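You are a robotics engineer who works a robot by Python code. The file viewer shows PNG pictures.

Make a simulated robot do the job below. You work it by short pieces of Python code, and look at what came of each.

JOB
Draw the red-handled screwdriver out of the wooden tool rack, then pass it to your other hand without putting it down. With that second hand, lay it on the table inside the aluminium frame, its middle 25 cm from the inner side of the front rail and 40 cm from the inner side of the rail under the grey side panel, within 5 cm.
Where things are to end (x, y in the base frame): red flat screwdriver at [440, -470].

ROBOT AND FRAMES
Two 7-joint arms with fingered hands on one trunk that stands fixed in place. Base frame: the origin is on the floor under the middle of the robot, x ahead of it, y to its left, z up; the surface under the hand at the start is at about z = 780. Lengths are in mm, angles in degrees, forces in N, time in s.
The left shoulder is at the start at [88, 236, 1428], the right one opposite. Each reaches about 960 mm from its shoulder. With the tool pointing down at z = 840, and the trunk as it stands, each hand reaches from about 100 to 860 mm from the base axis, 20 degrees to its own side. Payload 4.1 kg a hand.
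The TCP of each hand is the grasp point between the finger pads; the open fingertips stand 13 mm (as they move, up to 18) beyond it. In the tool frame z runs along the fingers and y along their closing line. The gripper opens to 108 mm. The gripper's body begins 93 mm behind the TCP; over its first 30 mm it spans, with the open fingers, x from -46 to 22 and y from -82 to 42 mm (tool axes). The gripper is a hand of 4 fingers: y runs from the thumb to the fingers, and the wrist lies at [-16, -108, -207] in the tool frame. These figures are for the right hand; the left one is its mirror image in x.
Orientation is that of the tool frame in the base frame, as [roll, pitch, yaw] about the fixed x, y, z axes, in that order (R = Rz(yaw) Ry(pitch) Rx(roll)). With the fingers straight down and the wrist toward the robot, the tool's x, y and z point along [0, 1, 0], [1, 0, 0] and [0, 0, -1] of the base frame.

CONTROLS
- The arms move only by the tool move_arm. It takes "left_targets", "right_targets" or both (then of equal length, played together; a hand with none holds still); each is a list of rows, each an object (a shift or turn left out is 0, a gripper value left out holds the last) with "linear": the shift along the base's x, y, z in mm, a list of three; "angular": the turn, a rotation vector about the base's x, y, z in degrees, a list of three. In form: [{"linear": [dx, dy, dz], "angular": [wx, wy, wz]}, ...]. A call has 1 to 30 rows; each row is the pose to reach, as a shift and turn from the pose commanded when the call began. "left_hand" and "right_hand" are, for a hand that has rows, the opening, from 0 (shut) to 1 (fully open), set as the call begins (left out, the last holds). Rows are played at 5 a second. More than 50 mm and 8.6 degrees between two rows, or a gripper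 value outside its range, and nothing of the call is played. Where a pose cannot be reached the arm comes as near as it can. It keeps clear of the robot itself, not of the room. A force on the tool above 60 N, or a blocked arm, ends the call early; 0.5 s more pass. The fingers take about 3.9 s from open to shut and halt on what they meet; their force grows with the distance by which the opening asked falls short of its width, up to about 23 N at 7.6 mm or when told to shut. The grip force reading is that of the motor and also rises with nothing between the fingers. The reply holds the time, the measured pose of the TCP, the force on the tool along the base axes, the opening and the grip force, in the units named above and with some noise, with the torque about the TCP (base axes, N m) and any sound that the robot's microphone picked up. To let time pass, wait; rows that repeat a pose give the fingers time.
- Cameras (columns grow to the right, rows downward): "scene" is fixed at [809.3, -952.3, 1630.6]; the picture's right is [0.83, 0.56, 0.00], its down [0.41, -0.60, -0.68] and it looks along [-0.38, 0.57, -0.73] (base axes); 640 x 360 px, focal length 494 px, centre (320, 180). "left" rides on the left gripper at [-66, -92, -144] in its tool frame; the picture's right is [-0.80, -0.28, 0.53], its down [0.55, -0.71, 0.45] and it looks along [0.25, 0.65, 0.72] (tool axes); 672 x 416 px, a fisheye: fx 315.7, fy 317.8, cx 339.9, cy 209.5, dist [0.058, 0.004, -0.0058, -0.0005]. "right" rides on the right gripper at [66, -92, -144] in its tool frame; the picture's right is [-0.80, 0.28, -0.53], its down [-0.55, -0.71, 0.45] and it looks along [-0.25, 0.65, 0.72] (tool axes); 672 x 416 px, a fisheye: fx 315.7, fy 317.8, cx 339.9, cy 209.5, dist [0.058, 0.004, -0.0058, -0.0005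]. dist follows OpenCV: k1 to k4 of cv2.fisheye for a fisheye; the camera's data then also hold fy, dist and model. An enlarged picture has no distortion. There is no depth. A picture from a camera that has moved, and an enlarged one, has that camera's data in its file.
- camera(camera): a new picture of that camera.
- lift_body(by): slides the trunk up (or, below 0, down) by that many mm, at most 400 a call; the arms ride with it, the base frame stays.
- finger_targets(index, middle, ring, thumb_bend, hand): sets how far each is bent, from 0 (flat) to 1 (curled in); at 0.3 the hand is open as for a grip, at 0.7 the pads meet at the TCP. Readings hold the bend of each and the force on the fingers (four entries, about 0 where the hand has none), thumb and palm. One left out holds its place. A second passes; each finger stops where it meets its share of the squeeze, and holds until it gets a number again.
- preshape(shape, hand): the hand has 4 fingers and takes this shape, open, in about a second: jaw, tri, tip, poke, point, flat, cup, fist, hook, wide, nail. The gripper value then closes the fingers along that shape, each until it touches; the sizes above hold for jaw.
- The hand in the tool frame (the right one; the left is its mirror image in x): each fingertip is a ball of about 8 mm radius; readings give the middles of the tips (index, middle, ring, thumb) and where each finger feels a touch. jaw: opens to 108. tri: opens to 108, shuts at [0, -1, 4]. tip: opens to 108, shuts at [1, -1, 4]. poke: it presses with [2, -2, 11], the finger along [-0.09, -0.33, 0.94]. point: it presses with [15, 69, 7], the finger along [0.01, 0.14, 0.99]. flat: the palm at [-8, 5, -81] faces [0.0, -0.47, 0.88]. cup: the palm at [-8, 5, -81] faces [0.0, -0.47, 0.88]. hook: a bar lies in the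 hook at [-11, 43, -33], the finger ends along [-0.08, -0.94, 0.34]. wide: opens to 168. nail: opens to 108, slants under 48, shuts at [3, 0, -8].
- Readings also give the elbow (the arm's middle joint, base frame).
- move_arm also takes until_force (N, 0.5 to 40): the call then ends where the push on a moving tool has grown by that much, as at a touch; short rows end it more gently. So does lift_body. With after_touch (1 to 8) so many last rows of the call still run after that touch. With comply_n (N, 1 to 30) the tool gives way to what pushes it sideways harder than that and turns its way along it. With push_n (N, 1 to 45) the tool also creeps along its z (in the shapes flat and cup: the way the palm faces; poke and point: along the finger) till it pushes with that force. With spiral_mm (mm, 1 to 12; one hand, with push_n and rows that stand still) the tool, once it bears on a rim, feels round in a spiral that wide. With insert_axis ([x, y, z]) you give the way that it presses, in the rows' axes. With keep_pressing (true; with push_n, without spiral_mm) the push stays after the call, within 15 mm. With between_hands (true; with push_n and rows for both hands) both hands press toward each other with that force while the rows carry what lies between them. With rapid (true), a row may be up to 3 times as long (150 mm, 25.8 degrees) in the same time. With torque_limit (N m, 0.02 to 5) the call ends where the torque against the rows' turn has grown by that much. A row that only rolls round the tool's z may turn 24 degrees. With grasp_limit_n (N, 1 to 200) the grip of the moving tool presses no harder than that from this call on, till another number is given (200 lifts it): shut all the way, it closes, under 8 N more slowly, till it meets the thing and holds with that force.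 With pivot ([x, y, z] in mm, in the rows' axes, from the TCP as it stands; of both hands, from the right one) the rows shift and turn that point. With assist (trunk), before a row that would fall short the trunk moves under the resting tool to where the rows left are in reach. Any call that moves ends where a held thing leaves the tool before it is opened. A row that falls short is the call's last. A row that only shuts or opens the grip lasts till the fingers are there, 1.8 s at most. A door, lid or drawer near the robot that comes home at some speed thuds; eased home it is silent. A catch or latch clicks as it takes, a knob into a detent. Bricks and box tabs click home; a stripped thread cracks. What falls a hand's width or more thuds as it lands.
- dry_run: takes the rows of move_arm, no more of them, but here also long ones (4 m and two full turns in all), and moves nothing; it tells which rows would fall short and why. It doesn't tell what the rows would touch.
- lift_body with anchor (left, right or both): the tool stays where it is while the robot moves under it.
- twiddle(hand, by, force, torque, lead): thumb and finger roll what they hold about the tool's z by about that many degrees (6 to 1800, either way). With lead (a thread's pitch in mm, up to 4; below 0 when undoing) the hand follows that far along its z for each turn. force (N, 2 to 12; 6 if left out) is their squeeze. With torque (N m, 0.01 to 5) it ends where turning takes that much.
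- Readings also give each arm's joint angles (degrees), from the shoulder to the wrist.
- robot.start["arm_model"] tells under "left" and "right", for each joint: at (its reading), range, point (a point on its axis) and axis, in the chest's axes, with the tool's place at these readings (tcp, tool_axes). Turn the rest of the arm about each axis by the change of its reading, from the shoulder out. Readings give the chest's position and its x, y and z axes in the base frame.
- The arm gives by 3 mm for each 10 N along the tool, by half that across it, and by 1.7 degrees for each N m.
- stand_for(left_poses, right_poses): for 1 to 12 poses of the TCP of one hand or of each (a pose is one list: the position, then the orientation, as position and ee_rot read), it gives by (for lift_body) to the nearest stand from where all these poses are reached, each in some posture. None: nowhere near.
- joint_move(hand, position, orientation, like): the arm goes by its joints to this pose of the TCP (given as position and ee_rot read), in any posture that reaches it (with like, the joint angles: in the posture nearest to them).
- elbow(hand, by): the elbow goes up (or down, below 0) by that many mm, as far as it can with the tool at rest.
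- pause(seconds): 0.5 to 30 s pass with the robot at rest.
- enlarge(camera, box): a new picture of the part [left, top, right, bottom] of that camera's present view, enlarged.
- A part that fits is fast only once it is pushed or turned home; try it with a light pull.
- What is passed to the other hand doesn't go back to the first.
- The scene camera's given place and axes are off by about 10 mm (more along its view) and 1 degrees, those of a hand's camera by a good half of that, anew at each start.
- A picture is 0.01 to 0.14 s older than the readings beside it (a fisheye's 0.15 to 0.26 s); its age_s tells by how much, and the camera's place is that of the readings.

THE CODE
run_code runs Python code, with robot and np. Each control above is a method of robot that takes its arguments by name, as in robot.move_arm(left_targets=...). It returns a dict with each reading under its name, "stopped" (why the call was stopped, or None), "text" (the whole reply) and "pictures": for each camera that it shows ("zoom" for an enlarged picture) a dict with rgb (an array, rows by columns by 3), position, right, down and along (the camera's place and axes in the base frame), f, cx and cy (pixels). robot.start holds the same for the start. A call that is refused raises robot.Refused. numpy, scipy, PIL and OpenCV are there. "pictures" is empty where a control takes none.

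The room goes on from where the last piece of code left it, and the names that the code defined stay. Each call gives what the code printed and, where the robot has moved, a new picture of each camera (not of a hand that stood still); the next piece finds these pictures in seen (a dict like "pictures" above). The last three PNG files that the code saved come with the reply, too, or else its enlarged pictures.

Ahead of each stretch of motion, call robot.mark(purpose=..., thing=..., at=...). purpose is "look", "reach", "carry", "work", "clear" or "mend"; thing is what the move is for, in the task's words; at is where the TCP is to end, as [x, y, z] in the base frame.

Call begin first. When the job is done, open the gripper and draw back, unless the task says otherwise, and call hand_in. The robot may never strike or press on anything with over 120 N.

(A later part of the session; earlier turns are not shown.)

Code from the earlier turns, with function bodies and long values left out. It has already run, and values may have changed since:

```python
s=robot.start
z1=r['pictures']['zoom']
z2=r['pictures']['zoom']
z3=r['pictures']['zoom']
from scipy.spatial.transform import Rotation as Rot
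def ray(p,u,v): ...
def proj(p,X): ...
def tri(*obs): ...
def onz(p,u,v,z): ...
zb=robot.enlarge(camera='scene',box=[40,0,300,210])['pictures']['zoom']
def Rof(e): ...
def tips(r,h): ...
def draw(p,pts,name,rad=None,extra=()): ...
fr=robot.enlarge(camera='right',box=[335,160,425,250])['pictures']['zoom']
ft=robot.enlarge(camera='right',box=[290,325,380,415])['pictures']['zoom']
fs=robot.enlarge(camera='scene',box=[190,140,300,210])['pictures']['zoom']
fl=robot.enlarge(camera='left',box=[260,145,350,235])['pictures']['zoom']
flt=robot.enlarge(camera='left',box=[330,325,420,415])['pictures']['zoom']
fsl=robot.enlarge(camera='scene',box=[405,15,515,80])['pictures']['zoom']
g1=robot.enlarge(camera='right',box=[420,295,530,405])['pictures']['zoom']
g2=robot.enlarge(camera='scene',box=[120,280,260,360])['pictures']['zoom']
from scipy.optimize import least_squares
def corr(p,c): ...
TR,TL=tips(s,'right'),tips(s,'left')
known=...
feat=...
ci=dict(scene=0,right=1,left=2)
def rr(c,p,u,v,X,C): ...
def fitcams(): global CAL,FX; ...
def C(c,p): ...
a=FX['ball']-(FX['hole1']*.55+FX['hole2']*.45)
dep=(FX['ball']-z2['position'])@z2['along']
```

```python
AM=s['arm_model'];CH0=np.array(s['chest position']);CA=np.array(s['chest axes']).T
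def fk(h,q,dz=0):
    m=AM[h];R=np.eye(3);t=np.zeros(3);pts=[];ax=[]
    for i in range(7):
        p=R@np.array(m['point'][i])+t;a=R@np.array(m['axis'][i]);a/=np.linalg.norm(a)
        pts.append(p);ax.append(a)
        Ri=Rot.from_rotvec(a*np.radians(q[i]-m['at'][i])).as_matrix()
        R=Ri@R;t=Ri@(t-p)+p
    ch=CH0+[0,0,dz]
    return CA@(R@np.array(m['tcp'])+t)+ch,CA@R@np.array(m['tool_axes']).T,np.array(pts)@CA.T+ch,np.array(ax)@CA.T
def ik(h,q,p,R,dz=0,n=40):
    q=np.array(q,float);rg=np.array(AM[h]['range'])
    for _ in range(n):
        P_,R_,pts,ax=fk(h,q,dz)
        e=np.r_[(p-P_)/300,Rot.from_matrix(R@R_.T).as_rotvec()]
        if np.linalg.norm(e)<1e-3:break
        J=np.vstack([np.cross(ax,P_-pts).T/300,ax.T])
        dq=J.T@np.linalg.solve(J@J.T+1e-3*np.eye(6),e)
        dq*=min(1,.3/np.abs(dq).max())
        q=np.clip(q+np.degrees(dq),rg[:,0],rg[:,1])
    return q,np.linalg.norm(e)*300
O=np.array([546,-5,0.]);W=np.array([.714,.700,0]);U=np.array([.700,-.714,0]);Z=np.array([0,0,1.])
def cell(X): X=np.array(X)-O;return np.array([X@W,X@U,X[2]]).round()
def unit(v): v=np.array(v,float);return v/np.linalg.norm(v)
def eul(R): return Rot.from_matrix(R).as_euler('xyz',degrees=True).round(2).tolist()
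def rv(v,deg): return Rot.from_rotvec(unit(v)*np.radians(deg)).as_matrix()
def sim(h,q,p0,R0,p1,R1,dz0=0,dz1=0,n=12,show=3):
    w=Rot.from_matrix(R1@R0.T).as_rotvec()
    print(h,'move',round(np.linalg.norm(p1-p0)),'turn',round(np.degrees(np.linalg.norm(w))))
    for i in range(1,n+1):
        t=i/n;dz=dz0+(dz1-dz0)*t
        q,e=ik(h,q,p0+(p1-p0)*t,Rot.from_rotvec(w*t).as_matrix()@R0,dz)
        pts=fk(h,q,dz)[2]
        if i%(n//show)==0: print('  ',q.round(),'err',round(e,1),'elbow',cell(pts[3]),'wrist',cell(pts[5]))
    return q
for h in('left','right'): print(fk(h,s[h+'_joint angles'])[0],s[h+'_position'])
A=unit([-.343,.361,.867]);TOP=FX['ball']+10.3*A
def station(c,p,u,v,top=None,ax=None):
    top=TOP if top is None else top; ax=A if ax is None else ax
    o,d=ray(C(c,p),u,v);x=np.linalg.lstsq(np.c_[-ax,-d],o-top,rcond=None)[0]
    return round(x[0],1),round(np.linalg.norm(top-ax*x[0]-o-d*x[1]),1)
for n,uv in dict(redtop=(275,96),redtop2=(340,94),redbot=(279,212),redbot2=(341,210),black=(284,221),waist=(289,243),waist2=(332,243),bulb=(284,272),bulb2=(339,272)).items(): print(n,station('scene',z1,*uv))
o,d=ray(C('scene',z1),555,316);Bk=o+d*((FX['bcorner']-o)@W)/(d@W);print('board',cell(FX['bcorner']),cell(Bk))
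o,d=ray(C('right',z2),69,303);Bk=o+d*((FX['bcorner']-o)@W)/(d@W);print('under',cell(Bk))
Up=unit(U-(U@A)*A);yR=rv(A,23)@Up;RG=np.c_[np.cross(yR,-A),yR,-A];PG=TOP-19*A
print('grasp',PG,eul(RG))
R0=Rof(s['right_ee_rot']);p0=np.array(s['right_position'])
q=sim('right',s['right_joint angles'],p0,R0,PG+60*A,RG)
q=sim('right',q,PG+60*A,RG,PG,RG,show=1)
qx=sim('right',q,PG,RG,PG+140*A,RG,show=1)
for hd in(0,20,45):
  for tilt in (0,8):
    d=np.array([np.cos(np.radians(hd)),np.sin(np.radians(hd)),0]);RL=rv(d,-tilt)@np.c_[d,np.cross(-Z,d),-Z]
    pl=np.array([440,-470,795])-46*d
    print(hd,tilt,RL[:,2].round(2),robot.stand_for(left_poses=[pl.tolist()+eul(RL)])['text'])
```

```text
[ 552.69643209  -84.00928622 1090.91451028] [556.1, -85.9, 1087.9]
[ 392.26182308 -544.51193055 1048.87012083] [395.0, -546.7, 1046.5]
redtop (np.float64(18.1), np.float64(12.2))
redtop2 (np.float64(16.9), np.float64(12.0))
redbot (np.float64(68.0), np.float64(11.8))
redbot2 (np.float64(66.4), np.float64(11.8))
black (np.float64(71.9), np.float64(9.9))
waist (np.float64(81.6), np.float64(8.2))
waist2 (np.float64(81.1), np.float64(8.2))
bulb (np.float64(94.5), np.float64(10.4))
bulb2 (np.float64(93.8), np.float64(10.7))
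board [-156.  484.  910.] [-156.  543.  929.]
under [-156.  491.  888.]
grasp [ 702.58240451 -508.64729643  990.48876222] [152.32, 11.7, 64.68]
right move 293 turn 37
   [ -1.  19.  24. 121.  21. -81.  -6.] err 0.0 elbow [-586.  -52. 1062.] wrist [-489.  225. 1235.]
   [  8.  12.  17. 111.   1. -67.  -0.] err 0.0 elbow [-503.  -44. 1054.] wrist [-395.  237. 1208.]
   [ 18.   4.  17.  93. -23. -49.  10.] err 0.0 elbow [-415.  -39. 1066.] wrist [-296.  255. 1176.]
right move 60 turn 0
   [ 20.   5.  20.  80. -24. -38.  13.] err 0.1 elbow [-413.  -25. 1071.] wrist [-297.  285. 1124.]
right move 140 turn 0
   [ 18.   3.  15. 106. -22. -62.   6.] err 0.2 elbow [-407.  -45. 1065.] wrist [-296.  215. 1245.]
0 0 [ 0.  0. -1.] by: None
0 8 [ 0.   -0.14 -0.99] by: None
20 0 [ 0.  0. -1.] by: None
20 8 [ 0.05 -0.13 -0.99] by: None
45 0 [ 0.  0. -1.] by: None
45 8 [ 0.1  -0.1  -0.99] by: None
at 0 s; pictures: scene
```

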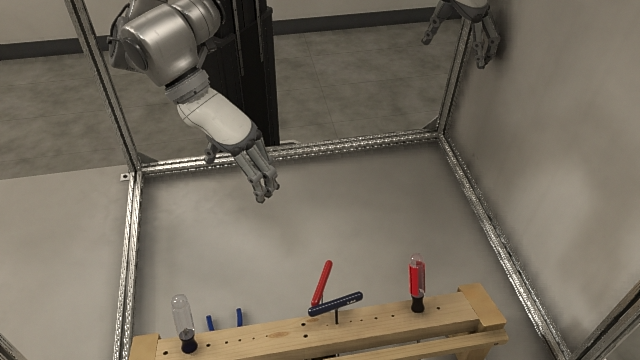

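```python
import time
for h in('left','right'):
    pts=fk(h,s[h+'_joint angles'])[2];print([round(np.linalg.norm(pts[i+1]-pts[i])) for i in range(6)],np.linalg.norm(pts[3]-pts[1]),np.linalg.norm(pts[5]-pts[3]))
def hv(a): return np.array([np.cos(np.radians(a)),np.sin(np.radians(a)),0])
t0=time.time()
for sg in (1,-1):
 for hd in(-20,20,60):
  for tilt in (0,15,30,45):
    d=hv(hd);RL=rv(d,-tilt)@np.c_[d,np.cross(-Z,d),-Z]
    pl=np.array([440,-470,795])-46*d*sg
    out=[]
    for dz in (-100,-200,-300,-400):
        q,e=ik('left',[70,-10,-60,50,20,-30,60],pl,RL,dz,n=100);out.append(round(e))
    print(sg,hd,tilt,robot.stand_for(left_poses=[pl.tolist()+eul(RL)])['text'],out,q.round(),round(time.time()-t0))
```

```text
[74, 115, 270, 110, 234, 55] 384.1251129997958 340.25316180543064
[74, 115, 270, 110, 234, 55] 384.2156124818834 342.04086815528933
1 -20 0 by: None [345, 133, 10, 0] [100. -18. -72.  58. 101. -52. -20.] 0
1 -20 15 by: None [236, 66, 0, 0] [ 95. -11. -76.  69. 106. -35. -23.] 1
1 -20 30 by: -500.0 [202, 15, 0, 0] [ 112.   -9. -115.   74.   73.   27.   37.] 1
1 -20 45 by: -500.0 [179, 68, 0, 0] [ 87.  -5. -99.  71.  45.  23.  39.] 1
1 20 0 by: None [153, 133, 39, 1] [ 95. -23. -73.  63.  60. -58.  41.] 1
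1 20 15 by: None [117, 38, 0, 0] [ 79. -20. -73.  76.  33. -54.  48.] 2
1 20 30 by: -500.0 [165, 10, 0, 0] [ 67. -17. -76.  80.  10. -45.  55.] 2
1 20 45 by: -400.0 [176, 109, 0, 0] [ 52. -18. -75.  78. -16. -32.  61.] 2
1 60 0 by: None [431, 318, 212, 127] [121. -23. -92.  49.  80. -58.  85.] 2
1 60 15 by: None [270, 289, 172, 87] [116. -23. -95.  61.  54. -62. 105.] 3
1 60 30 by: None [392, 206, 179, 98] [107. -23. -98.  65.  30. -72. 114.] 3
1 60 45 by: None [367, 201, 198, 133] [  91.  -23. -100.   63.    4.  -80.  114.] 3
-1 -20 0 by: None [224, 232, 191, 179] [ 99. -23. -49.  29.  90. -64. -40.] 4
-1 -20 15 by: None [299, 196, 72, 120] [ 95. -23. -38.  24.  92. -59. -54.] 4
-1 -20 30 by: None [245, 156, 199, 50] [ 101.  -23. -143.   24.   62.   52.   73.] 4
-1 -20 45 by: None [200, 185, 75, 32] [  93.  -23. -134.   24.   66.   55.   59.] 5
-1 20 0 by: None [349, 112, 1, 0] [ 93. -19. -71.  58.  66. -55.  28.] 5
-1 20 15 by: -400.0 [161, 0, 0, 0] [ 82. -12. -73.  72.  43. -46.  41.] 5
-1 20 30 by: -500.0 [246, 0, 0, 0] [ 70. -10. -74.  77.  19. -37.  50.] 5
-1 20 45 by: -500.0 [836, 45, 0, 0] [ 56. -12. -71.  75.  -8. -24.  57.] 5
-1 60 0 by: None [280, 89, 12, 0] [ 87. -23. -69.  65.  39. -82.  74.] 6
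-1 60 15 by: None [156, 54, 6, 0] [ 75. -23. -72.  73.  14. -83.  77.] 6
-1 60 30 by: None [130, 50, 8, 1] [ 65. -23. -77.  75.  -8. -80.  80.] 6
-1 60 45 by: None [158, 69, 14, 2] [ 55. -23. -80.  72. -32. -73.  84.] 7
at 0 s; pictures: scene
```

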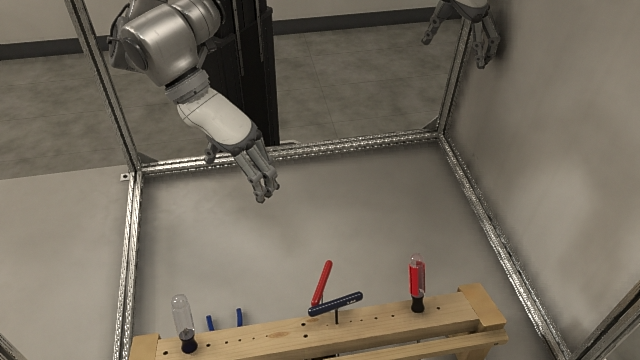

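```python
def placepose(hd,beta,gam,off=46,goal=(440,-470,793)):
    d=hv(hd);y=np.cross(-Z,d);b=np.radians(beta)
    x=np.cos(b)*d+np.sin(b)*Z;z=np.sin(b)*d-np.cos(b)*Z
    return np.array(goal,float)-off*d,rv(d,-gam)@np.c_[x,y,z]
t0=time.time()
for beta in (0,15,25,35,45):
 for gam in (0,12):
  row=[]
  for hd in(-60,-45,-30,-15,0,15):
    pl,RL=placepose(hd,beta,gam)
    r=robot.stand_for(left_poses=[pl.tolist()+eul(RL)]);row.append(r['by'])
  print(beta,gam,row,round(time.time()-t0))
print('index side')
for gam in (0,8,15):
  row=[]
  for hd in(0,15,30,45):
    pl,RL=placepose(hd,0,gam,off=-46)
    r=robot.stand_for(left_poses=[pl.tolist()+eul(RL)]);row.append(r['by'])
  print(gam,row)
```

```text
0 0 [None, None, None, None, None, None] 1
0 12 [None, None, None, None, None, None] 1
15 0 [None, None, None, None, None, None] 2
15 12 [None, None, -400.0, -500.0, None, None] 3
25 0 [None, None, None, None, None, None] 4
25 12 [-400.0, -400.0, -400.0, -400.0, None, None] 5
35 0 [-400.0, -400.0, None, None, None, None] 5
35 12 [-400.0, -400.0, -400.0, -500.0, None, None] 6
45 0 [-400.0, -400.0, -500.0, None, None, None] 7
45 12 [-500.0, -400.0, -400.0, None, None, None] 8
index side
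0 [None, None, None, None]
8 [None, None, None, None]
15 [None, -400.0, -400.0, None]
at 0 s; pictures: scene
```

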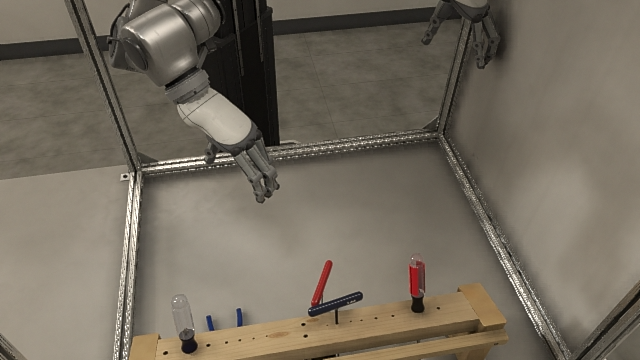

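```python
pL0=np.array(s['left_position']);RL0=Rof(s['left_ee_rot'])
def row(p0,R0,p,R): return dict(linear=(np.array(p)-p0).round(2).tolist(),angular=np.degrees(Rot.from_matrix(R@R0.T).as_rotvec()).round(3).tolist())
for hd,beta,gam in ((0,0,0),(-30,25,8),(-45,35,5)):
  pl,RL=placepose(hd,beta,gam)
  print(hd,beta,gam,'wrist',(pl+RL@[16,-108,-207]).round())
  for dz in (250,320,400):
    r=robot.dry_run(left_targets=[row(pL0,RL0,[480,-250,1150],RL),row(pL0,RL0,pl+[0,0,dz],RL)])
    print('  ',dz,r['text'].split('left fingertips')[0])
    q=np.array(s['left_joint angles'])
    q=sim('left',q,pL0,RL0,pl+[0,0,dz],RL,show=1)
```

```text
0 0 0 wrist [ 410. -362. 1000.]
   250 left hand would fall short: row 2 (row 2: the arm would meet the robot's body; short by 72.0 mm and 0.0 degrees; no clear posture reaches the last pose from here; it does with the tool turned by [-30.0, 0.0, 0.0] degrees about the base axes; with assist the robot looks for a place from which the rows are in reach)

left move 419 turn 90
   [ 85. -23. -87.  53.  76. -39.   9.] err 49.2 elbow [-140. -119. 1334.] wrist [-310.  169. 1253.]
   320 left hand would fall short: row 2 (row 2: the arm would meet the robot's body; short by 60.0 mm and 0.0 degrees; no clear posture reaches the last pose from here; it does with the tool turned by [-21.0, -21.0, 0.0] degrees about the base axes; with assist the robot looks for a place from which the rows are in reach)

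left move 418 turn 90
   [ 86. -23. -77.  60.  70. -49.  11.] err 2.8 elbow [-141. -115. 1348.] wrist [-345.  160. 1320.]
   400 left hand would fall short: row 2 (row 2: the arm would meet the robot's body; short by 57.0 mm and 0.0 degrees; no clear posture reaches the last pose from here; it does with the tool turned by [-15.0, 0.0, 0.0] degrees about the base axes; with assist the robot looks for a place from which the rows are in reach)

left move 430 turn 90
   [ 91. -21. -67.  64.  70. -57.  12.] err 0.1 elbow [-134. -109. 1379.] wrist [-347.  160. 1400.]
-30 25 8 wrist [ 404. -294.  970.]
   250 every row is in reach

left move 396 turn 120
   [  91.  -15. -110.   69.   37.   -7.   30.] err 0.3 elbow [ -91. -116. 1367.] wrist [-304.  107. 1221.]
   320 every row is in reach

left move 394 turn 120
   [  99.  -11. -103.   78.   49.  -12.   21.] err 0.0 elbow [ -76. -113. 1421.] wrist [-304.  107. 1290.]
   400 every row is in reach

left move 407 turn 120
   [104.  -6. -94.  84.  65. -19.   9.] err 0.0 elbow [ -62. -116. 1468.] wrist [-304.  107. 1370.]
-45 35 5 wrist [ 420. -276.  962.]
   250 every row is in reach

left move 384 turn 136
   [  89.  -13. -112.   66.   16.    4.   33.] err 0.1 elbow [ -74. -122. 1358.] wrist [-279.  105. 1212.]
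   320 every row is in reach

left move 383 turn 136
   [  99.   -9. -109.   76.   29.    1.   27.] err 0.1 elbow [ -63. -116. 1426.] wrist [-279.  105. 1282.]
   400 every row is in reach

left move 396 turn 136
   [ 110.   -4. -106.   84.   47.   -0.   17.] err 0.0 elbow [ -64. -120. 1504.] wrist [-279.  105. 1362.]
at 0 s; pictures: scene
```

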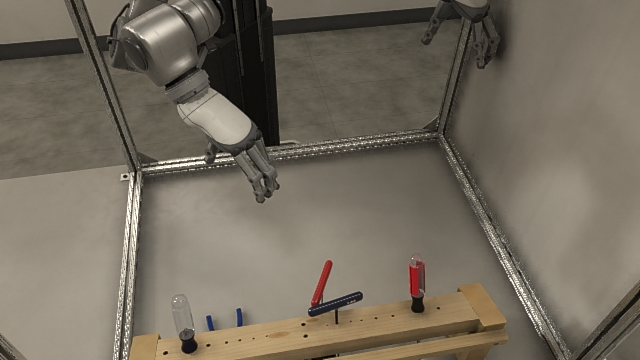

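```python
BETA=24;SR=18;SL=60
def left_from_right(pR,RR,phi=90,beta=BETA):
    d=RR[:,2];f=np.radians(phi);n=-(np.cos(f)*RR[:,0]+np.sin(f)*RR[:,1]);b=np.radians(beta)
    x=np.cos(b)*d-np.sin(b)*n;z=np.sin(b)*d+np.cos(b)*n
    return pR+(SL-SR)*d-4*z,np.c_[x,np.cross(z,x),z]
pP,RP=placepose(-32,BETA,6,off=45,goal=(440,-465,793+290))
qP=sim('left',s['left_joint angles'],pL0,RL0,pP,RP,show=1)
wt=np.array([2,2,1.2,1.5,.8,.8,.6])
def marg(h,q):
    rg=np.array(AM[h]['range']);m=np.minimum(q-rg[:,0],rg[:,1]-q);return np.maximum(0,22-m)
qL0=np.array(s['left_joint angles'])
def res(x):
    qr,ql=x[:7],x[7:]
    pR,RR,ptr,_=fk('right',qr);pl,Rl,ptl,_=fk('left',ql);p2,R2=left_from_right(pR,RR)
    tip=pR+192*RR[:,2]
    return np.r_[(p2-pl)*10,np.degrees(Rot.from_matrix(R2@Rl.T).as_rotvec())*30,wt*(qr-qx)*1.2,wt*(ql-qL0),wt*(ql-qP),8*marg('right',qr),8*marg('left',ql),
       3*max(0,1010-tip[2]),3*max(0,-600-(ptr[3]-O)@W),3*max(0,(ptl[5]-O)@W+190),3*max(0,ptr[5][2]-1320),3*max(0,ptl[5][2]-1320),8*max(0,5-qr[1])]
sol=least_squares(res,np.r_[qx,(qL0+qP)/2]);qr,ql=sol.x[:7],sol.x[7:]
pR,RR,ptr,_=fk('right',qr);pl,Rl,ptl,_=fk('left',ql)
print(qr.round(),ql.round(),sol.cost);print(pR.round(),cell(pR),RR.round(2).T,eul(RR));print(pl.round(),Rl.round(2).T)
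print('R elbow,wrist',cell(ptr[3]),cell(ptr[5]),'L',cell(ptl[3]),cell(ptl[5]))
sim('right',qx,PG+130*A,RG,pR,RR);q=sim('left',qL0,pL0,RL0,pl,Rl);sim('left',q,pl,Rl,pP,RP)
```

```text
left move 387 turn 122
   [ 100.  -13. -109.   75.   54.   -7.   19.] err 0.0 elbow [ -91. -110. 1422.] wrist [-300.  113. 1266.]
[-11.   6.   8.  98. -22.  45.  29.] [ 82.   3. -87.  84.  33. -46.  35.] 14625.477302821653
[ 537. -338. 1140.] [-240.  231. 1140.] [[-0.17  0.97 -0.14]
 [-0.03  0.14  0.99]
 [ 0.98  0.17  0.  ]] [89.8, 8.16, 99.96]
[ 576. -330. 1144.] [[ 0.89  0.22  0.41]
 [ 0.17 -0.97  0.14]
 [ 0.43 -0.06 -0.9 ]]
R elbow,wrist [-568. -165. 1040.] [-428.  140. 1035.] L [  26. -162. 1353.] [-188.  102. 1322.]
right move 177 turn 76
   [  1.   3.  10. 116.  -8. -33.   4.] err 0.0 elbow [-495. -122. 1037.] wrist [-366.  158. 1174.]
   [-12.  11.   2. 115.   5.   3.   2.] err 0.0 elbow [-592. -148. 1045.] wrist [-413.  134. 1101.]
   [-14.  21.  -7. 105.   9.  40.   3.] err 0.0 elbow [-646. -117. 1065.] wrist [-428.  140. 1035.]
left move 251 turn 82
   [ 66.  13. -80. 104.  21. -86.  76.] err 0.0 elbow [  82. -238. 1270.] wrist [-152.    7. 1301.]
   [ 74.   9. -84.  96.  23. -67.  58.] err 0.0 elbow [  62. -199. 1312.] wrist [-174.   47. 1309.]
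   [ 83.   3. -88.  84.  33. -45.  37.] err 0.0 elbow [  27. -160. 1361.] wrist [-188.  102. 1322.]
left move 215 turn 42
   [ 84.  -0. -91.  84.  37. -37.  29.] err 0.0 elbow [   7. -149. 1361.] wrist [-221.   98. 1303.]
   [ 88.  -5. -96.  81.  45. -26.  19.] err 0.0 elbow [ -26. -133. 1373.] wrist [-258.  102. 1285.]
   [  97.  -12. -104.   76.   61.  -12.    7.] err 0.1 elbow [ -83. -112. 1407.] wrist [-300.  113. 1266.]
at 0 s; pictures: none, as the robot has not moved
```

```python
for beta,gam in ((24,4),(24,8),(30,6)):
 for hd in (-15,-30,-45):
  pl,RL=placepose(hd,beta,gam,off=45,goal=(440,-465,793))
  out=[]
  for dz in (140,170,200,230,260):
    r=robot.dry_run(left_targets=[row(pL0,RL0,[480,-330,1130],RL),row(pL0,RL0,pl+[0,0,dz],RL)])
    t=r['text'];out.append('ok' if 'every row' in t else t.split('short by')[1][:6])
  print(beta,gam,hd,(pl+RL@[16,-108,-207]).round(),out)
```

```text
24 4 -15 [ 361. -318.  981.] [' 72.0 ', ' 59.0 ', ' 48.0 ', ' 38.0 ', ' 33.0 ']
24 4 -30 [ 401. -303.  981.] [' 51.0 ', ' 40.0 ', ' 30.0 ', ' 11.0 ', ' 19.0 ']
24 4 -45 [ 445. -298.  981.] [' 54.0 ', ' 38.0 ', ' 24.0 ', ' 11.0 ', 'ok']
24 8 -15 [ 364. -306.  972.] [' 57.0 ', ' 42.0 ', ' 32.0 ', ' 24.0 ', ' 18.0 ']
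24 8 -30 [ 408. -292.  972.] [' 43.0 ', ' 27.0 ', ' 18.0 ', 'ok', 'ok']
24 8 -45 [ 454. -289.  972.] [' 45.0 ', ' 29.0 ', ' 18.0 ', ' 7.0 m', 'ok']
30 6 -15 [ 343. -307.  968.] [' 62.0 ', ' 51.0 ', ' 38.0 ', ' 31.0 ', ' 26.0 ']
30 6 -30 [ 387. -288.  968.] [' 36.0 ', ' 22.0 ', ' 15.0 ', 'ok', 'ok']
30 6 -45 [ 435. -280.  968.] [' 27.0 ', ' 10.0 ', 'ok', 'ok', 'ok']
at 0 s; pictures: scene
```

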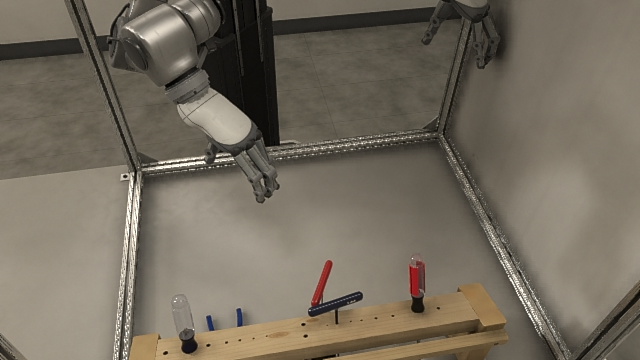

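```python
BETA=28
def left_from_right(pR,RR,phi=90,beta=28):
    d=RR[:,2];f=np.radians(phi);n=-(np.cos(f)*RR[:,0]+np.sin(f)*RR[:,1]);b=np.radians(beta)
    x=np.cos(b)*d-np.sin(b)*n;z=np.sin(b)*d+np.cos(b)*n
    return pR+(SL-SR)*d-4*z,np.c_[x,np.cross(z,x),z]
POSTL=O+15*W-15*U;POSTR=O-740*W-15*U
def segpost(a,b,P_):
    a,b,P_=a[:2],b[:2],P_[:2];t=np.clip((P_-a)@(b-a)/((b-a)@(b-a)),0,1);return np.linalg.norm(a+t*(b-a)-P_)
def postclear(h,pts):
    P_=POSTL if h=='left' else POSTR
    return min(segpost(pts[i],pts[i+1],P_) for i in range(1,6))
def sim(h,q,p0,R0,p1,R1,dz0=0,dz1=0,n=12,show=3):
    w=Rot.from_matrix(R1@R0.T).as_rotvec()
    print(h,'move',round(np.linalg.norm(p1-p0)),'turn',round(np.degrees(np.linalg.norm(w))))
    for i in range(1,n+1):
        t=i/n;dz=dz0+(dz1-dz0)*t
        q,e=ik(h,q,p0+(p1-p0)*t,Rot.from_rotvec(w*t).as_matrix()@R0,dz)
        pts=fk(h,q,dz)[2]
        if i%(n//show)==0: print('  ',q.round(),'err',round(e,1),'elbow',cell(pts[3]),'wrist',cell(pts[5]),'post',round(postclear(h,pts)))
    return q
print('start clear',postclear('left',fk('left',qL0)[2]),postclear('right',fk('right',s['right_joint angles'])[2]))
pP,RP=placepose(-42,BETA,7,off=45,goal=(440,-466,793+285))
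qP=sim('left',s['left_joint angles'],pL0,RL0,pP,RP,show=1)
pK=np.array([530,-640,1130.]);RK=rv([0,1,0],-20)@R0
qK=sim('right',qx,PG+130*A,RG,pK,RK,show=1);sim('right',qK,pK,RK,pK,RK,0,-260)
for phi in (90,65):
  def res(x):
    qr,ql=x[:7],x[7:]
    pR,RR,ptr,_=fk('right',qr);pl,Rl,ptl,_=fk('left',ql);p2,R2=left_from_right(pR,RR,phi)
    tip=pR+192*RR[:,2]
    return np.r_[(p2-pl)*10,np.degrees(Rot.from_matrix(R2@Rl.T).as_rotvec())*30,wt*(qr-qx)*1.2,wt*(qr-qK),wt*(ql-qL0),wt*(ql-qP),8*marg('right',qr),8*marg('left',ql),
       3*max(0,1020-tip[2]),3*max(0,150-postclear('right',ptr)),3*max(0,140-postclear('left',ptl)),3*max(0,ptr[5][2]-1320),3*max(0,ptl[5][2]-1320),8*max(0,8-qr[1])]
  sol=least_squares(res,np.r_[qx,(qL0+qP)/2]);qr,ql=sol.x[:7],sol.x[7:]
  pR,RR,ptr,_=fk('right',qr);pl,Rl,ptl,_=fk('left',ql)
  print('PHI',phi,qr.round(),ql.round(),sol.cost);print(pR.round(),cell(pR),RR.round(2).T,eul(RR));print(pl.round(),Rl.round(2).T)
  q=sim('right',qx,PG+130*A,RG,pR,RR);sim('right',q,pR,RR,pK,RK,show=1);q=sim('left',qL0,pL0,RL0,pl,Rl);sim('left',q,pl,Rl,pP,RP,show=1)
```

```text
start clear 108.54835399928812 94.48645427552508
left move 381 turn 132
   [ 100.  -13. -114.   71.   41.    6.   25.] err 0.2 elbow [ -86. -111. 1420.] wrist [-276.  119. 1254.] post 136
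right move 221 turn 28
   [  4.  35.  38. 107.  51. -75. -18.] err 0.0 elbow [-631.   38. 1119.] wrist [-591.  333. 1288.] post 121
right move 0 turn 0
   [  8.  42.  40. 111.  54. -83. -11.] err 0.0 elbow [-640.   76. 1066.] wrist [-591.  333. 1288.] post 131
   [ 13.  50.  41. 111.  58. -90.  -4.] err 0.0 elbow [-645.  117. 1027.] wrist [-591.  333. 1288.] post 144
   [ 20.  58.  41. 109.  62. -96.   1.] err 0.0 elbow [-646.  155. 1000.] wrist [-591.  333. 1288.] post 155
PHI 90 [  5.  19.  41. 122.  94. -94. -56.] [ 60.  -2. -72.  89.  17. -58.  76.] 21253.686226010326
[ 494. -370. 1159.] [-293.  224. 1159.] [[-0.81  0.54 -0.23]
 [ 0.29  0.71  0.64]
 [ 0.51  0.45 -0.73]] [138.8, 13.37, 146.04]
[ 515. -350. 1132.] [[ 0.59  0.73 -0.34]
 [ 0.81 -0.54  0.23]
 [-0.02 -0.41 -0.91]]
right move 196 turn 85
   [  4.  17.  13. 123.  18. -59.  -9.] err 0.0 elbow [-545.  -44. 1057.] wrist [-403.  204. 1240.] post 198
   [ -8.  36.  16. 127.  65. -48. -30.] err 0.0 elbow [-685.  -17. 1115.] wrist [-478.  225. 1241.] post 55
   [-10.  46.  22. 121. 110. -59. -63.] err 0.0 elbow [-726.   13. 1162.] wrist [-507.  264. 1245.] post 30
right move 274 turn 63
   [-11.  56.  21. 107.  60. -49.  -1.] err 0.0 elbow [-753.   41. 1213.] wrist [-591.  333. 1288.] post 32
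left move 270 turn 44
   [ 59.  11. -74. 106.  20. -89.  89.] err 0.0 elbow [  70. -254. 1231.] wrist [-151.   -5. 1300.] post 116
   [ 61.   6. -75.  99.  18. -74.  85.] err 0.0 elbow [  41. -228. 1234.] wrist [-180.   22. 1297.] post 120
   [ 63.  -1. -75.  89.  18. -57.  80.] err 0.0 elbow [   5. -200. 1240.] wrist [-207.   61. 1290.] post 122
left move 149 turn 99
   [  99.  -12. -115.   70.   33.    7.   33.] err 0.0 elbow [ -84. -112. 1416.] wrist [-276.  119. 1254.] post 134
PHI 65 [  8.  18.  40. 122.  86. -93. -36.] [ 61.  -2. -73.  89.  14. -64.  88.] 19330.541509848827
[ 513. -366. 1166.] [-276.  234. 1166.] [[-0.74  0.67  0.07]
 [ 0.56  0.54  0.63]
 [ 0.39  0.51 -0.77]] [140.58, -4.3, 137.53]
[ 528. -343. 1138.] [[ 0.43  0.81 -0.39]
 [ 0.9  -0.38  0.2 ]
 [ 0.01 -0.44 -0.9 ]]
right move 185 turn 76
   [  8.  14.  15. 122.  17. -66.  -6.] err 0.0 elbow [-511.  -38. 1056.] wrist [-392.  212. 1253.] post 230
   [ -0.  26.  21. 127.  57. -65. -18.] err 0.0 elbow [-610.  -19. 1080.] wrist [-461.  233. 1259.] post 130
   [ -2.  34.  27. 122.  95. -71. -36.] err 0.0 elbow [-653.    4. 1109.] wrist [-490.  269. 1256.] post 89
right move 277 turn 51
   [ -2.  42.  31. 107.  55. -65. -11.] err 0.0 elbow [-684.   35. 1146.] wrist [-591.  333. 1288.] post 75
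left move 263 turn 37
   [ 59.  11. -73. 105.  20. -91.  91.] err 0.0 elbow [  67. -253. 1229.] wrist [-151.   -2. 1302.] post 116
   [ 60.   5. -74.  99.  17. -78.  90.] err 0.0 elbow [  35. -226. 1231.] wrist [-183.   25. 1301.] post 122
   [ 62.  -2. -74.  89.  14. -63.  89.] err 0.0 elbow [  -3. -200. 1234.] wrist [-213.   59. 1295.] post 128
left move 165 turn 109
   [  98.  -12. -114.   68.   26.    8.   39.] err 0.0 elbow [ -82. -112. 1411.] wrist [-276.  119. 1254.] post 132
at 0 s; pictures: none, as the robot has not moved
```

```python
CMD={'left':[pL0.copy(),RL0.copy()],'right':[p0.copy(),R0.copy()]}
def path(h,p1,R1,n,via=(),ease=True,rot=(0,1)):
    pa,Ra=CMD[h];w=Rot.from_matrix(R1@Ra.T).as_rotvec();out=[]
    for i in range(1,n+1):
        t=i/n
        if ease: t=0.35*t+0.65*(3*t*t-2*t**3)
        c=[pa]+[np.array(v,float) for v in via]+[np.array(p1,float)]
        while len(c)>1: c=[a+(b-a)*t for a,b in zip(c,c[1:])]
        tr=np.clip((t-rot[0])/(rot[1]-rot[0]),0,1)
        out.append((c[0],Rot.from_rotvec(w*tr).as_matrix()@Ra))
    return out
def rows(h,ps): return [row(*CMD[h],p,R) for p,R in ps]
def show(r,hs):
    print('t',r['time'],'stopped',r['stopped'],'chest',r.get('chest position'),[ (k,v) for k,v in r.items() if 'sound' in k])
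    for h in hs:
        print(h,{k[len(h)+1:]:v for k,v in r.items() if k.startswith(h+'_')})
        pts=fk(h,r[h+'_joint angles'],r['chest position'][2]-CH0[2])[2]
        print('   elbow cell',cell(r[h+'_elbow']),'wrist',cell(pts[5]),'post',round(postclear(h,pts)))
def go(left=None,right=None,dry=False,**kw):
    global last
    a={};pp=dict(left=left,right=right);hs=[h for h in pp if pp[h]]
    for h in hs:a[h+'_targets']=rows(h,pp[h])
    if dry:
        r=robot.dry_run(**a);print(r['text']);return 'every row' in r['text']
    r=robot.move_arm(**a,**kw);last=r
    for h in hs:
        CMD[h]=list(pp[h][-1]) if not r['stopped'] else [np.array(r[h+'_position']),Rof(r[h+'_ee_rot'])]
    show(r,hs);return r
ps=path('right',TOP+30*A,RG,11,via=[TOP+100*A])
if go(right=ps,dry=True):
    robot.mark(purpose='reach',thing='red-handled screwdriver',at=PG.round().tolist())
    r=go(right=ps,right_hand=0.5)
    h1=robot.enlarge(camera='right',box=[255,170,405,320])['pictures']['zoom']
    h2=robot.enlarge(camera='scene',box=[340,205,500,325])['pictures']['zoom']
    pts=list(tips(r,'right'))+[FX['ball'],FX['base'],FX['hole1'],FX['hole2']]
    draw(C('right',h1),pts,'h1',8);draw(C('scene',h2),pts,'h2',8)
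```

```text
every row is in reach
right fingertips at the last pose, as now bent (base frame): [[741.0, -501.0, 1057.0], [734.0, -518.0, 1061.0], [725.0, -533.0, 1069.0], [631.0, -479.0, 1006.0]]
t 3.5 stopped None chest [5.4, -2.8, 1418.0] []
right {'position': [684.5, -490.0, 1033.1], 'ee_rot': [152.2, 11.7, 64.6], 'wrist_force': [-0.4, -0.5, 0.0], 'torque': [-0.02, -0.01, -0.04], 'finger_gap': 53.5, 'grip_force': 0.0, 'shape': 'jaw', 'bend': [0.5, 0.5, 0.5, 0.49], 'finger forces': [0.0, 0.0, 0.0, 0.0, 0.1, 0.0], 'fingertips': [[8.4, 34.2, 4.9], [-10.2, 34.2, 3.9], [-28.1, 34.6, 0.6], [-2.9, -34.9, 2.5]], 'joint angles': [14.4, 12.8, 7.1, 92.0, -22.8, -50.0, 23.6], 'elbow': [202.0, -322.4, 1063.7]}
   elbow cell [-468.  -14. 1064.] wrist [-297.  254. 1169.] post 263
h1 [420.6 238.7]
h1 [519.3 300. ]
h1 [620.9 349.7]
h1 [353.7 707.5]
h1 [282.3 517.9]
h1 [ 83.8 628.5]
h1 [-23.9 503.4]
h1 [199.8 787.5]
h2 [370.3 113. ]
h2 [341.9 122.1]
h2 [314.4 126.9]
h2 [256.5  72.7]
h2 [310.5 163.1]
h2 [312.7 307.7]
h2 [374.6 309. ]
h2 [238.3 332.1]
at 4 s; pictures: scene, right, h1.png, h2.png
```

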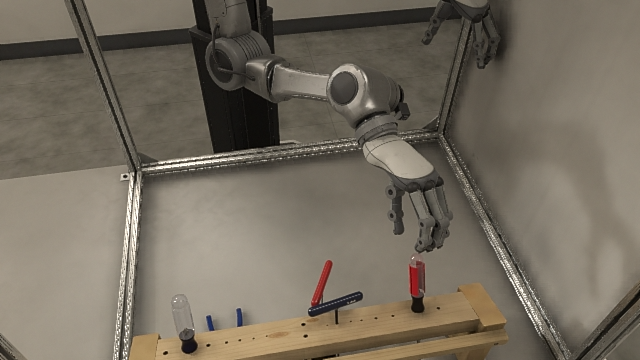

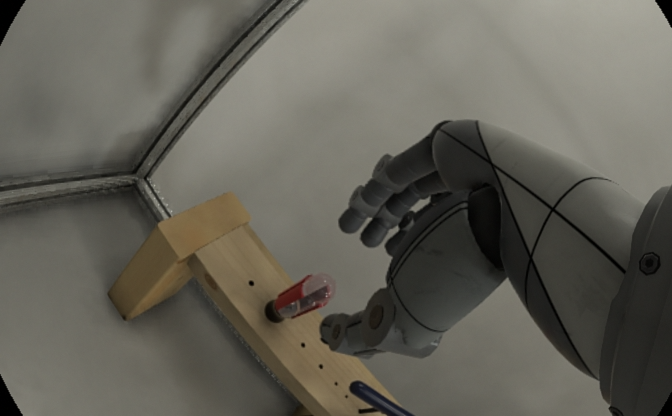

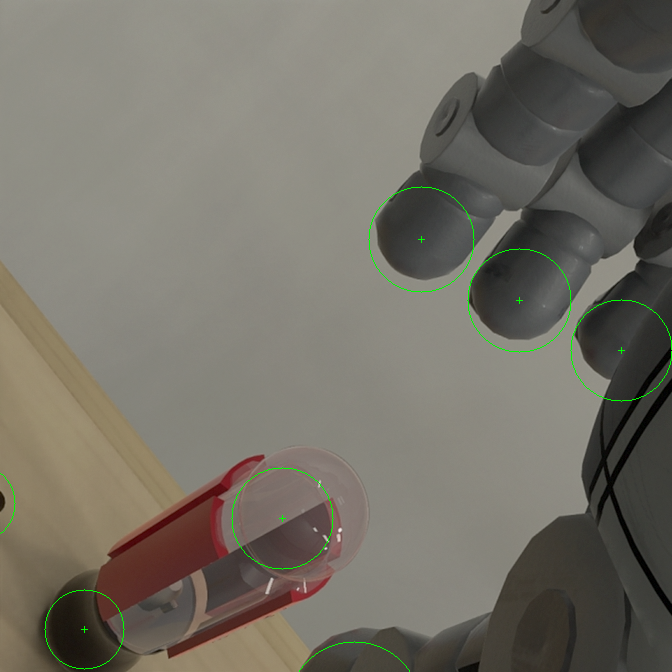

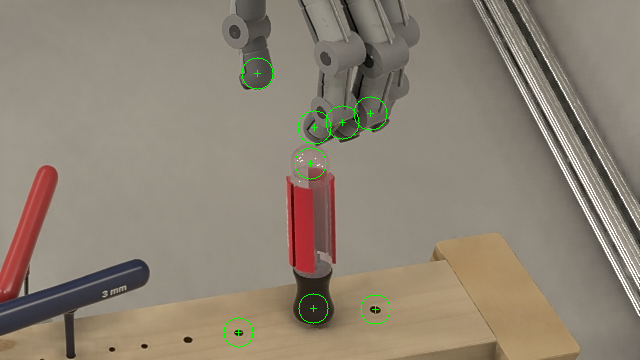

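```python
h3=robot.enlarge(camera='right',box=[235,260,355,380])['pictures']['zoom']
draw(C('right',h3),[FX[k] for k in('ball','base','hole1','hole2','hole3')],'h3')
```

```text
h3 [467.4 144.6]
h3 [243.5 269.4]
h3 [122.  128.3]
h3 [374.4 448.7]
h3 [462.1 568.6]
at 4 s; pictures: h3.png
```

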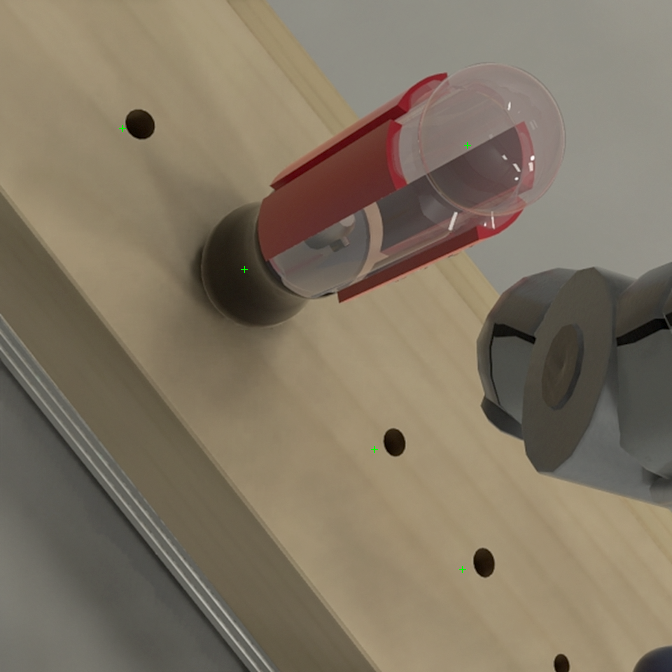

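```python
T2=tips(last,'right')
known+= [('right',h1,424,232,T2[0],.6),('right',h1,520,291,T2[1],.6),('scene',h2,256,74,T2[3],1.)]
feat['ball']+=[('right',h3,492,139),('right',h1,303,513)];feat['base'].append(('right',h3,262,264))
feat['hole1'].append(('right',h3,140,124));feat['hole2'].append(('right',h3,394,442));feat['hole3'].append(('right',h3,484,562))
fitcams()
B_=tri((C('right',h3),492,139),(C('scene',z1),307,78));print(B_)
B2_=tri((C('right',h3),262,264),(C('scene',z1),311,270));print(B2_, unit(B_[0]-B2_[0]),unit(FX['ball']-FX['base']))
print('ball in tool',Rof(last['right_ee_rot']).T@(B_[0]-last['right_position']), 'cmd',CMD['right'][0])
```

```text
[[ 4.1  -4.07 10.57 -0.15  0.75 -0.16]
 [-5.83  0.5  -1.18  0.02  0.14  0.63]
 [-2.24  6.25  0.54  0.03  0.04 -0.77]] 13.389834084784972 [1.  1.  0.9]
ball [ 699.3 -506.9 1000.4]
hole1 [ 754.7 -516.2  923.1]
hole2 [ 701.8 -568.2  923.3]
hole3 [ 682.3 -586.5  923.1]
hole5 [ 652.6 -612.6  922.1]
base [ 728.1 -536.6  928. ]
cball [ 457.9 -760.1 1005.3]
cshaft [ 470.1 -772.6  960. ]
holeE [ 455.1 -807.3  923.1]
plier [ 439.1 -646.1  790.6]
bcorner [ 773.2 -461.2  912.5]
(array([ 699.4, -507.1, 1000.3]), [0.2, 0.2])
(array([ 728.1, -536.5,  928.1]), [0.1, 0.1]) [-0.34548512  0.35391158  0.86912981] [-0.34545847  0.35657635  0.86805055]
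ball in tool [-2.21632058  2.55828171 39.73415556] cmd [ 685.77253819 -490.95527968 1032.97900743]
at 4 s; pictures: none, as the robot has not moved
```

```python
A=unit([-.345,.356,.868]);TOP=np.array([699.4,-507,1000.3])+10.3*A
PG=TOP-19*A+[0.8,-0.6,0]
robot.mark(purpose='reach',thing='red-handled screwdriver',at=PG.round().tolist())
r=go(right=path('right',PG,RG,4))
if not r['stopped'] and np.linalg.norm(r['right_wrist_force'])<3:
    r=go(right=[(PG,RG)]*3,right_hand=0.0,grasp_limit_n=18)
h1=robot.enlarge(camera='right',box=[265,200,415,350])['pictures']['zoom']
h2=robot.enlarge(camera='scene',box=[340,215,500,325])['pictures']['zoom']
```

```text
t 4.7 stopped None chest [5.7, -3.0, 1418.0] []
right {'position': [702.9, -509.1, 994.5], 'ee_rot': [152.2, 11.7, 64.6], 'wrist_force': [-0.3, 0.1, 0.1], 'torque': [-0.01, -0.01, 0.0], 'finger_gap': 53.5, 'grip_force': 0.1, 'shape': 'jaw', 'bend': [0.5, 0.5, 0.5, 0.49], 'finger forces': [0.1, 0.0, 0.0, 0.0, 0.0, 0.0], 'fingertips': [[8.4, 34.2, 4.9], [-10.2, 34.2, 3.9], [-28.1, 34.6, 0.6], [-2.9, -34.9, 2.5]], 'joint angles': [16.1, 13.2, 8.8, 81.6, -24.7, -41.6, 26.3], 'elbow': [212.2, -321.1, 1070.0]}
   elbow cell [-460.   -8. 1070.] wrist [-299.  281. 1129.] post 266
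t 7.4 stopped None chest [5.5, -2.7, 1418.0] []
right {'position': [702.7, -508.7, 995.0], 'ee_rot': [152.0, 11.7, 64.6], 'wrist_force': [-0.2, 0.0, 0.9], 'mean force': [0.02, 0.0, 0.49], 'torque': [0.02, -0.05, 0.03], 'finger_gap': 10.8, 'grip_force': 14.9, 'shape': 'jaw', 'bend': [0.65, 0.66, 0.7, 0.63], 'finger forces': [10.1, 4.2, 0.0, 0.0, 13.6, 0.0], 'fingertips': [[10.4, 13.7, 5.4], [-9.0, 12.6, 4.9], [-26.9, 6.2, -0.2], [-2.0, -17.8, 2.5]], 'touch': [[7.5, 8.1, 5.3], [-6.2, 7.8, 3.4], None, [-0.6, -12.9, 3.6]], 'joint angles': [16.1, 13.2, 8.8, 81.7, -24.7, -41.5, 26.4], 'elbow': [212.2, -321.1, 1070.0]}
   elbow cell [-460.   -8. 1070.] wrist [-299.  281. 1129.] post 266
at 7 s; pictures: scene, right, 188_zoom.png, 189_zoom.png
```

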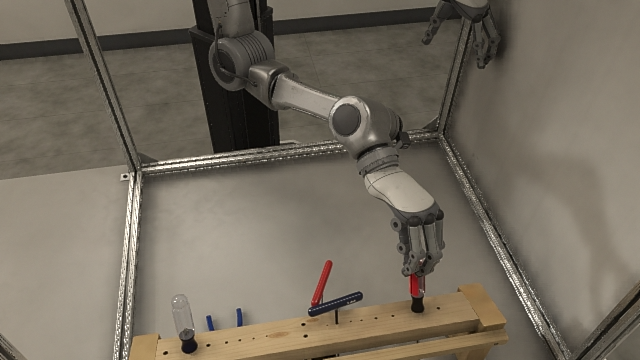

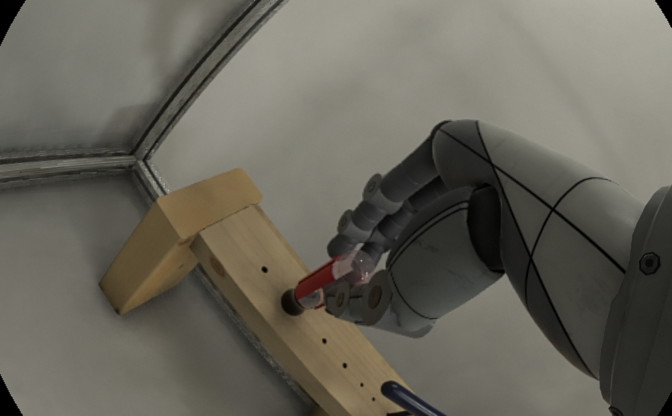

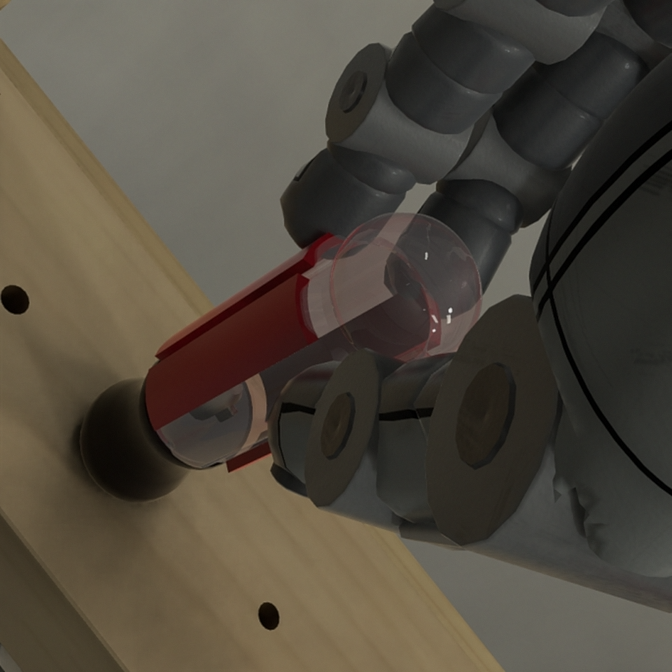

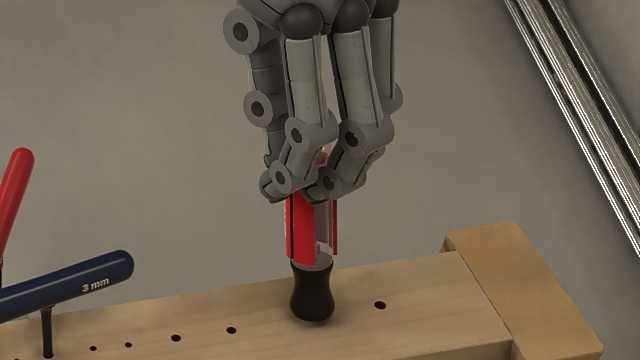

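```python
PX=PG+135*A
robot.mark(purpose='work',thing='red-handled screwdriver',at=PX.round().tolist())
r=go(right=path('right',PX,RG,8,ease=False),until_force=7)
h1=robot.enlarge(camera='right',box=[235,200,415,380])['pictures']['zoom']
h2=robot.enlarge(camera='scene',box=[280,140,560,320])['pictures']['zoom']
```

```text
t 13.3 stopped None chest [5.5, -2.8, 1418.4] []
right {'position': [655.1, -461.4, 1112.4], 'ee_rot': [152.2, 11.7, 64.6], 'wrist_force': [-0.1, -0.3, -1.1], 'torque': [0.03, -0.03, -0.01], 'finger_gap': 10.3, 'grip_force': 18.0, 'shape': 'jaw', 'bend': [0.65, 0.67, 0.7, 0.63], 'finger forces': [13.8, 6.2, 0.1, 0.0, 16.8, 0.0], 'fingertips': [[8.0, 11.2, 5.1], [-10.1, 12.1, 4.2], [-26.9, 6.2, -0.2], [-2.0, -17.8, 2.5]], 'touch': [[5.7, 7.7, 5.2], [-7.2, 8.1, 4.6], None, [-0.9, -12.4, 2.8]], 'joint angles': [14.6, 13.2, 5.3, 107.6, -20.3, -65.4, 18.8], 'elbow': [203.9, -320.1, 1068.6]}
   elbow cell [-465.  -14. 1069.] wrist [-300.  214. 1248.] post 263
at 13 s; pictures: scene, right, 192_zoom.png, 193_zoom.png
```

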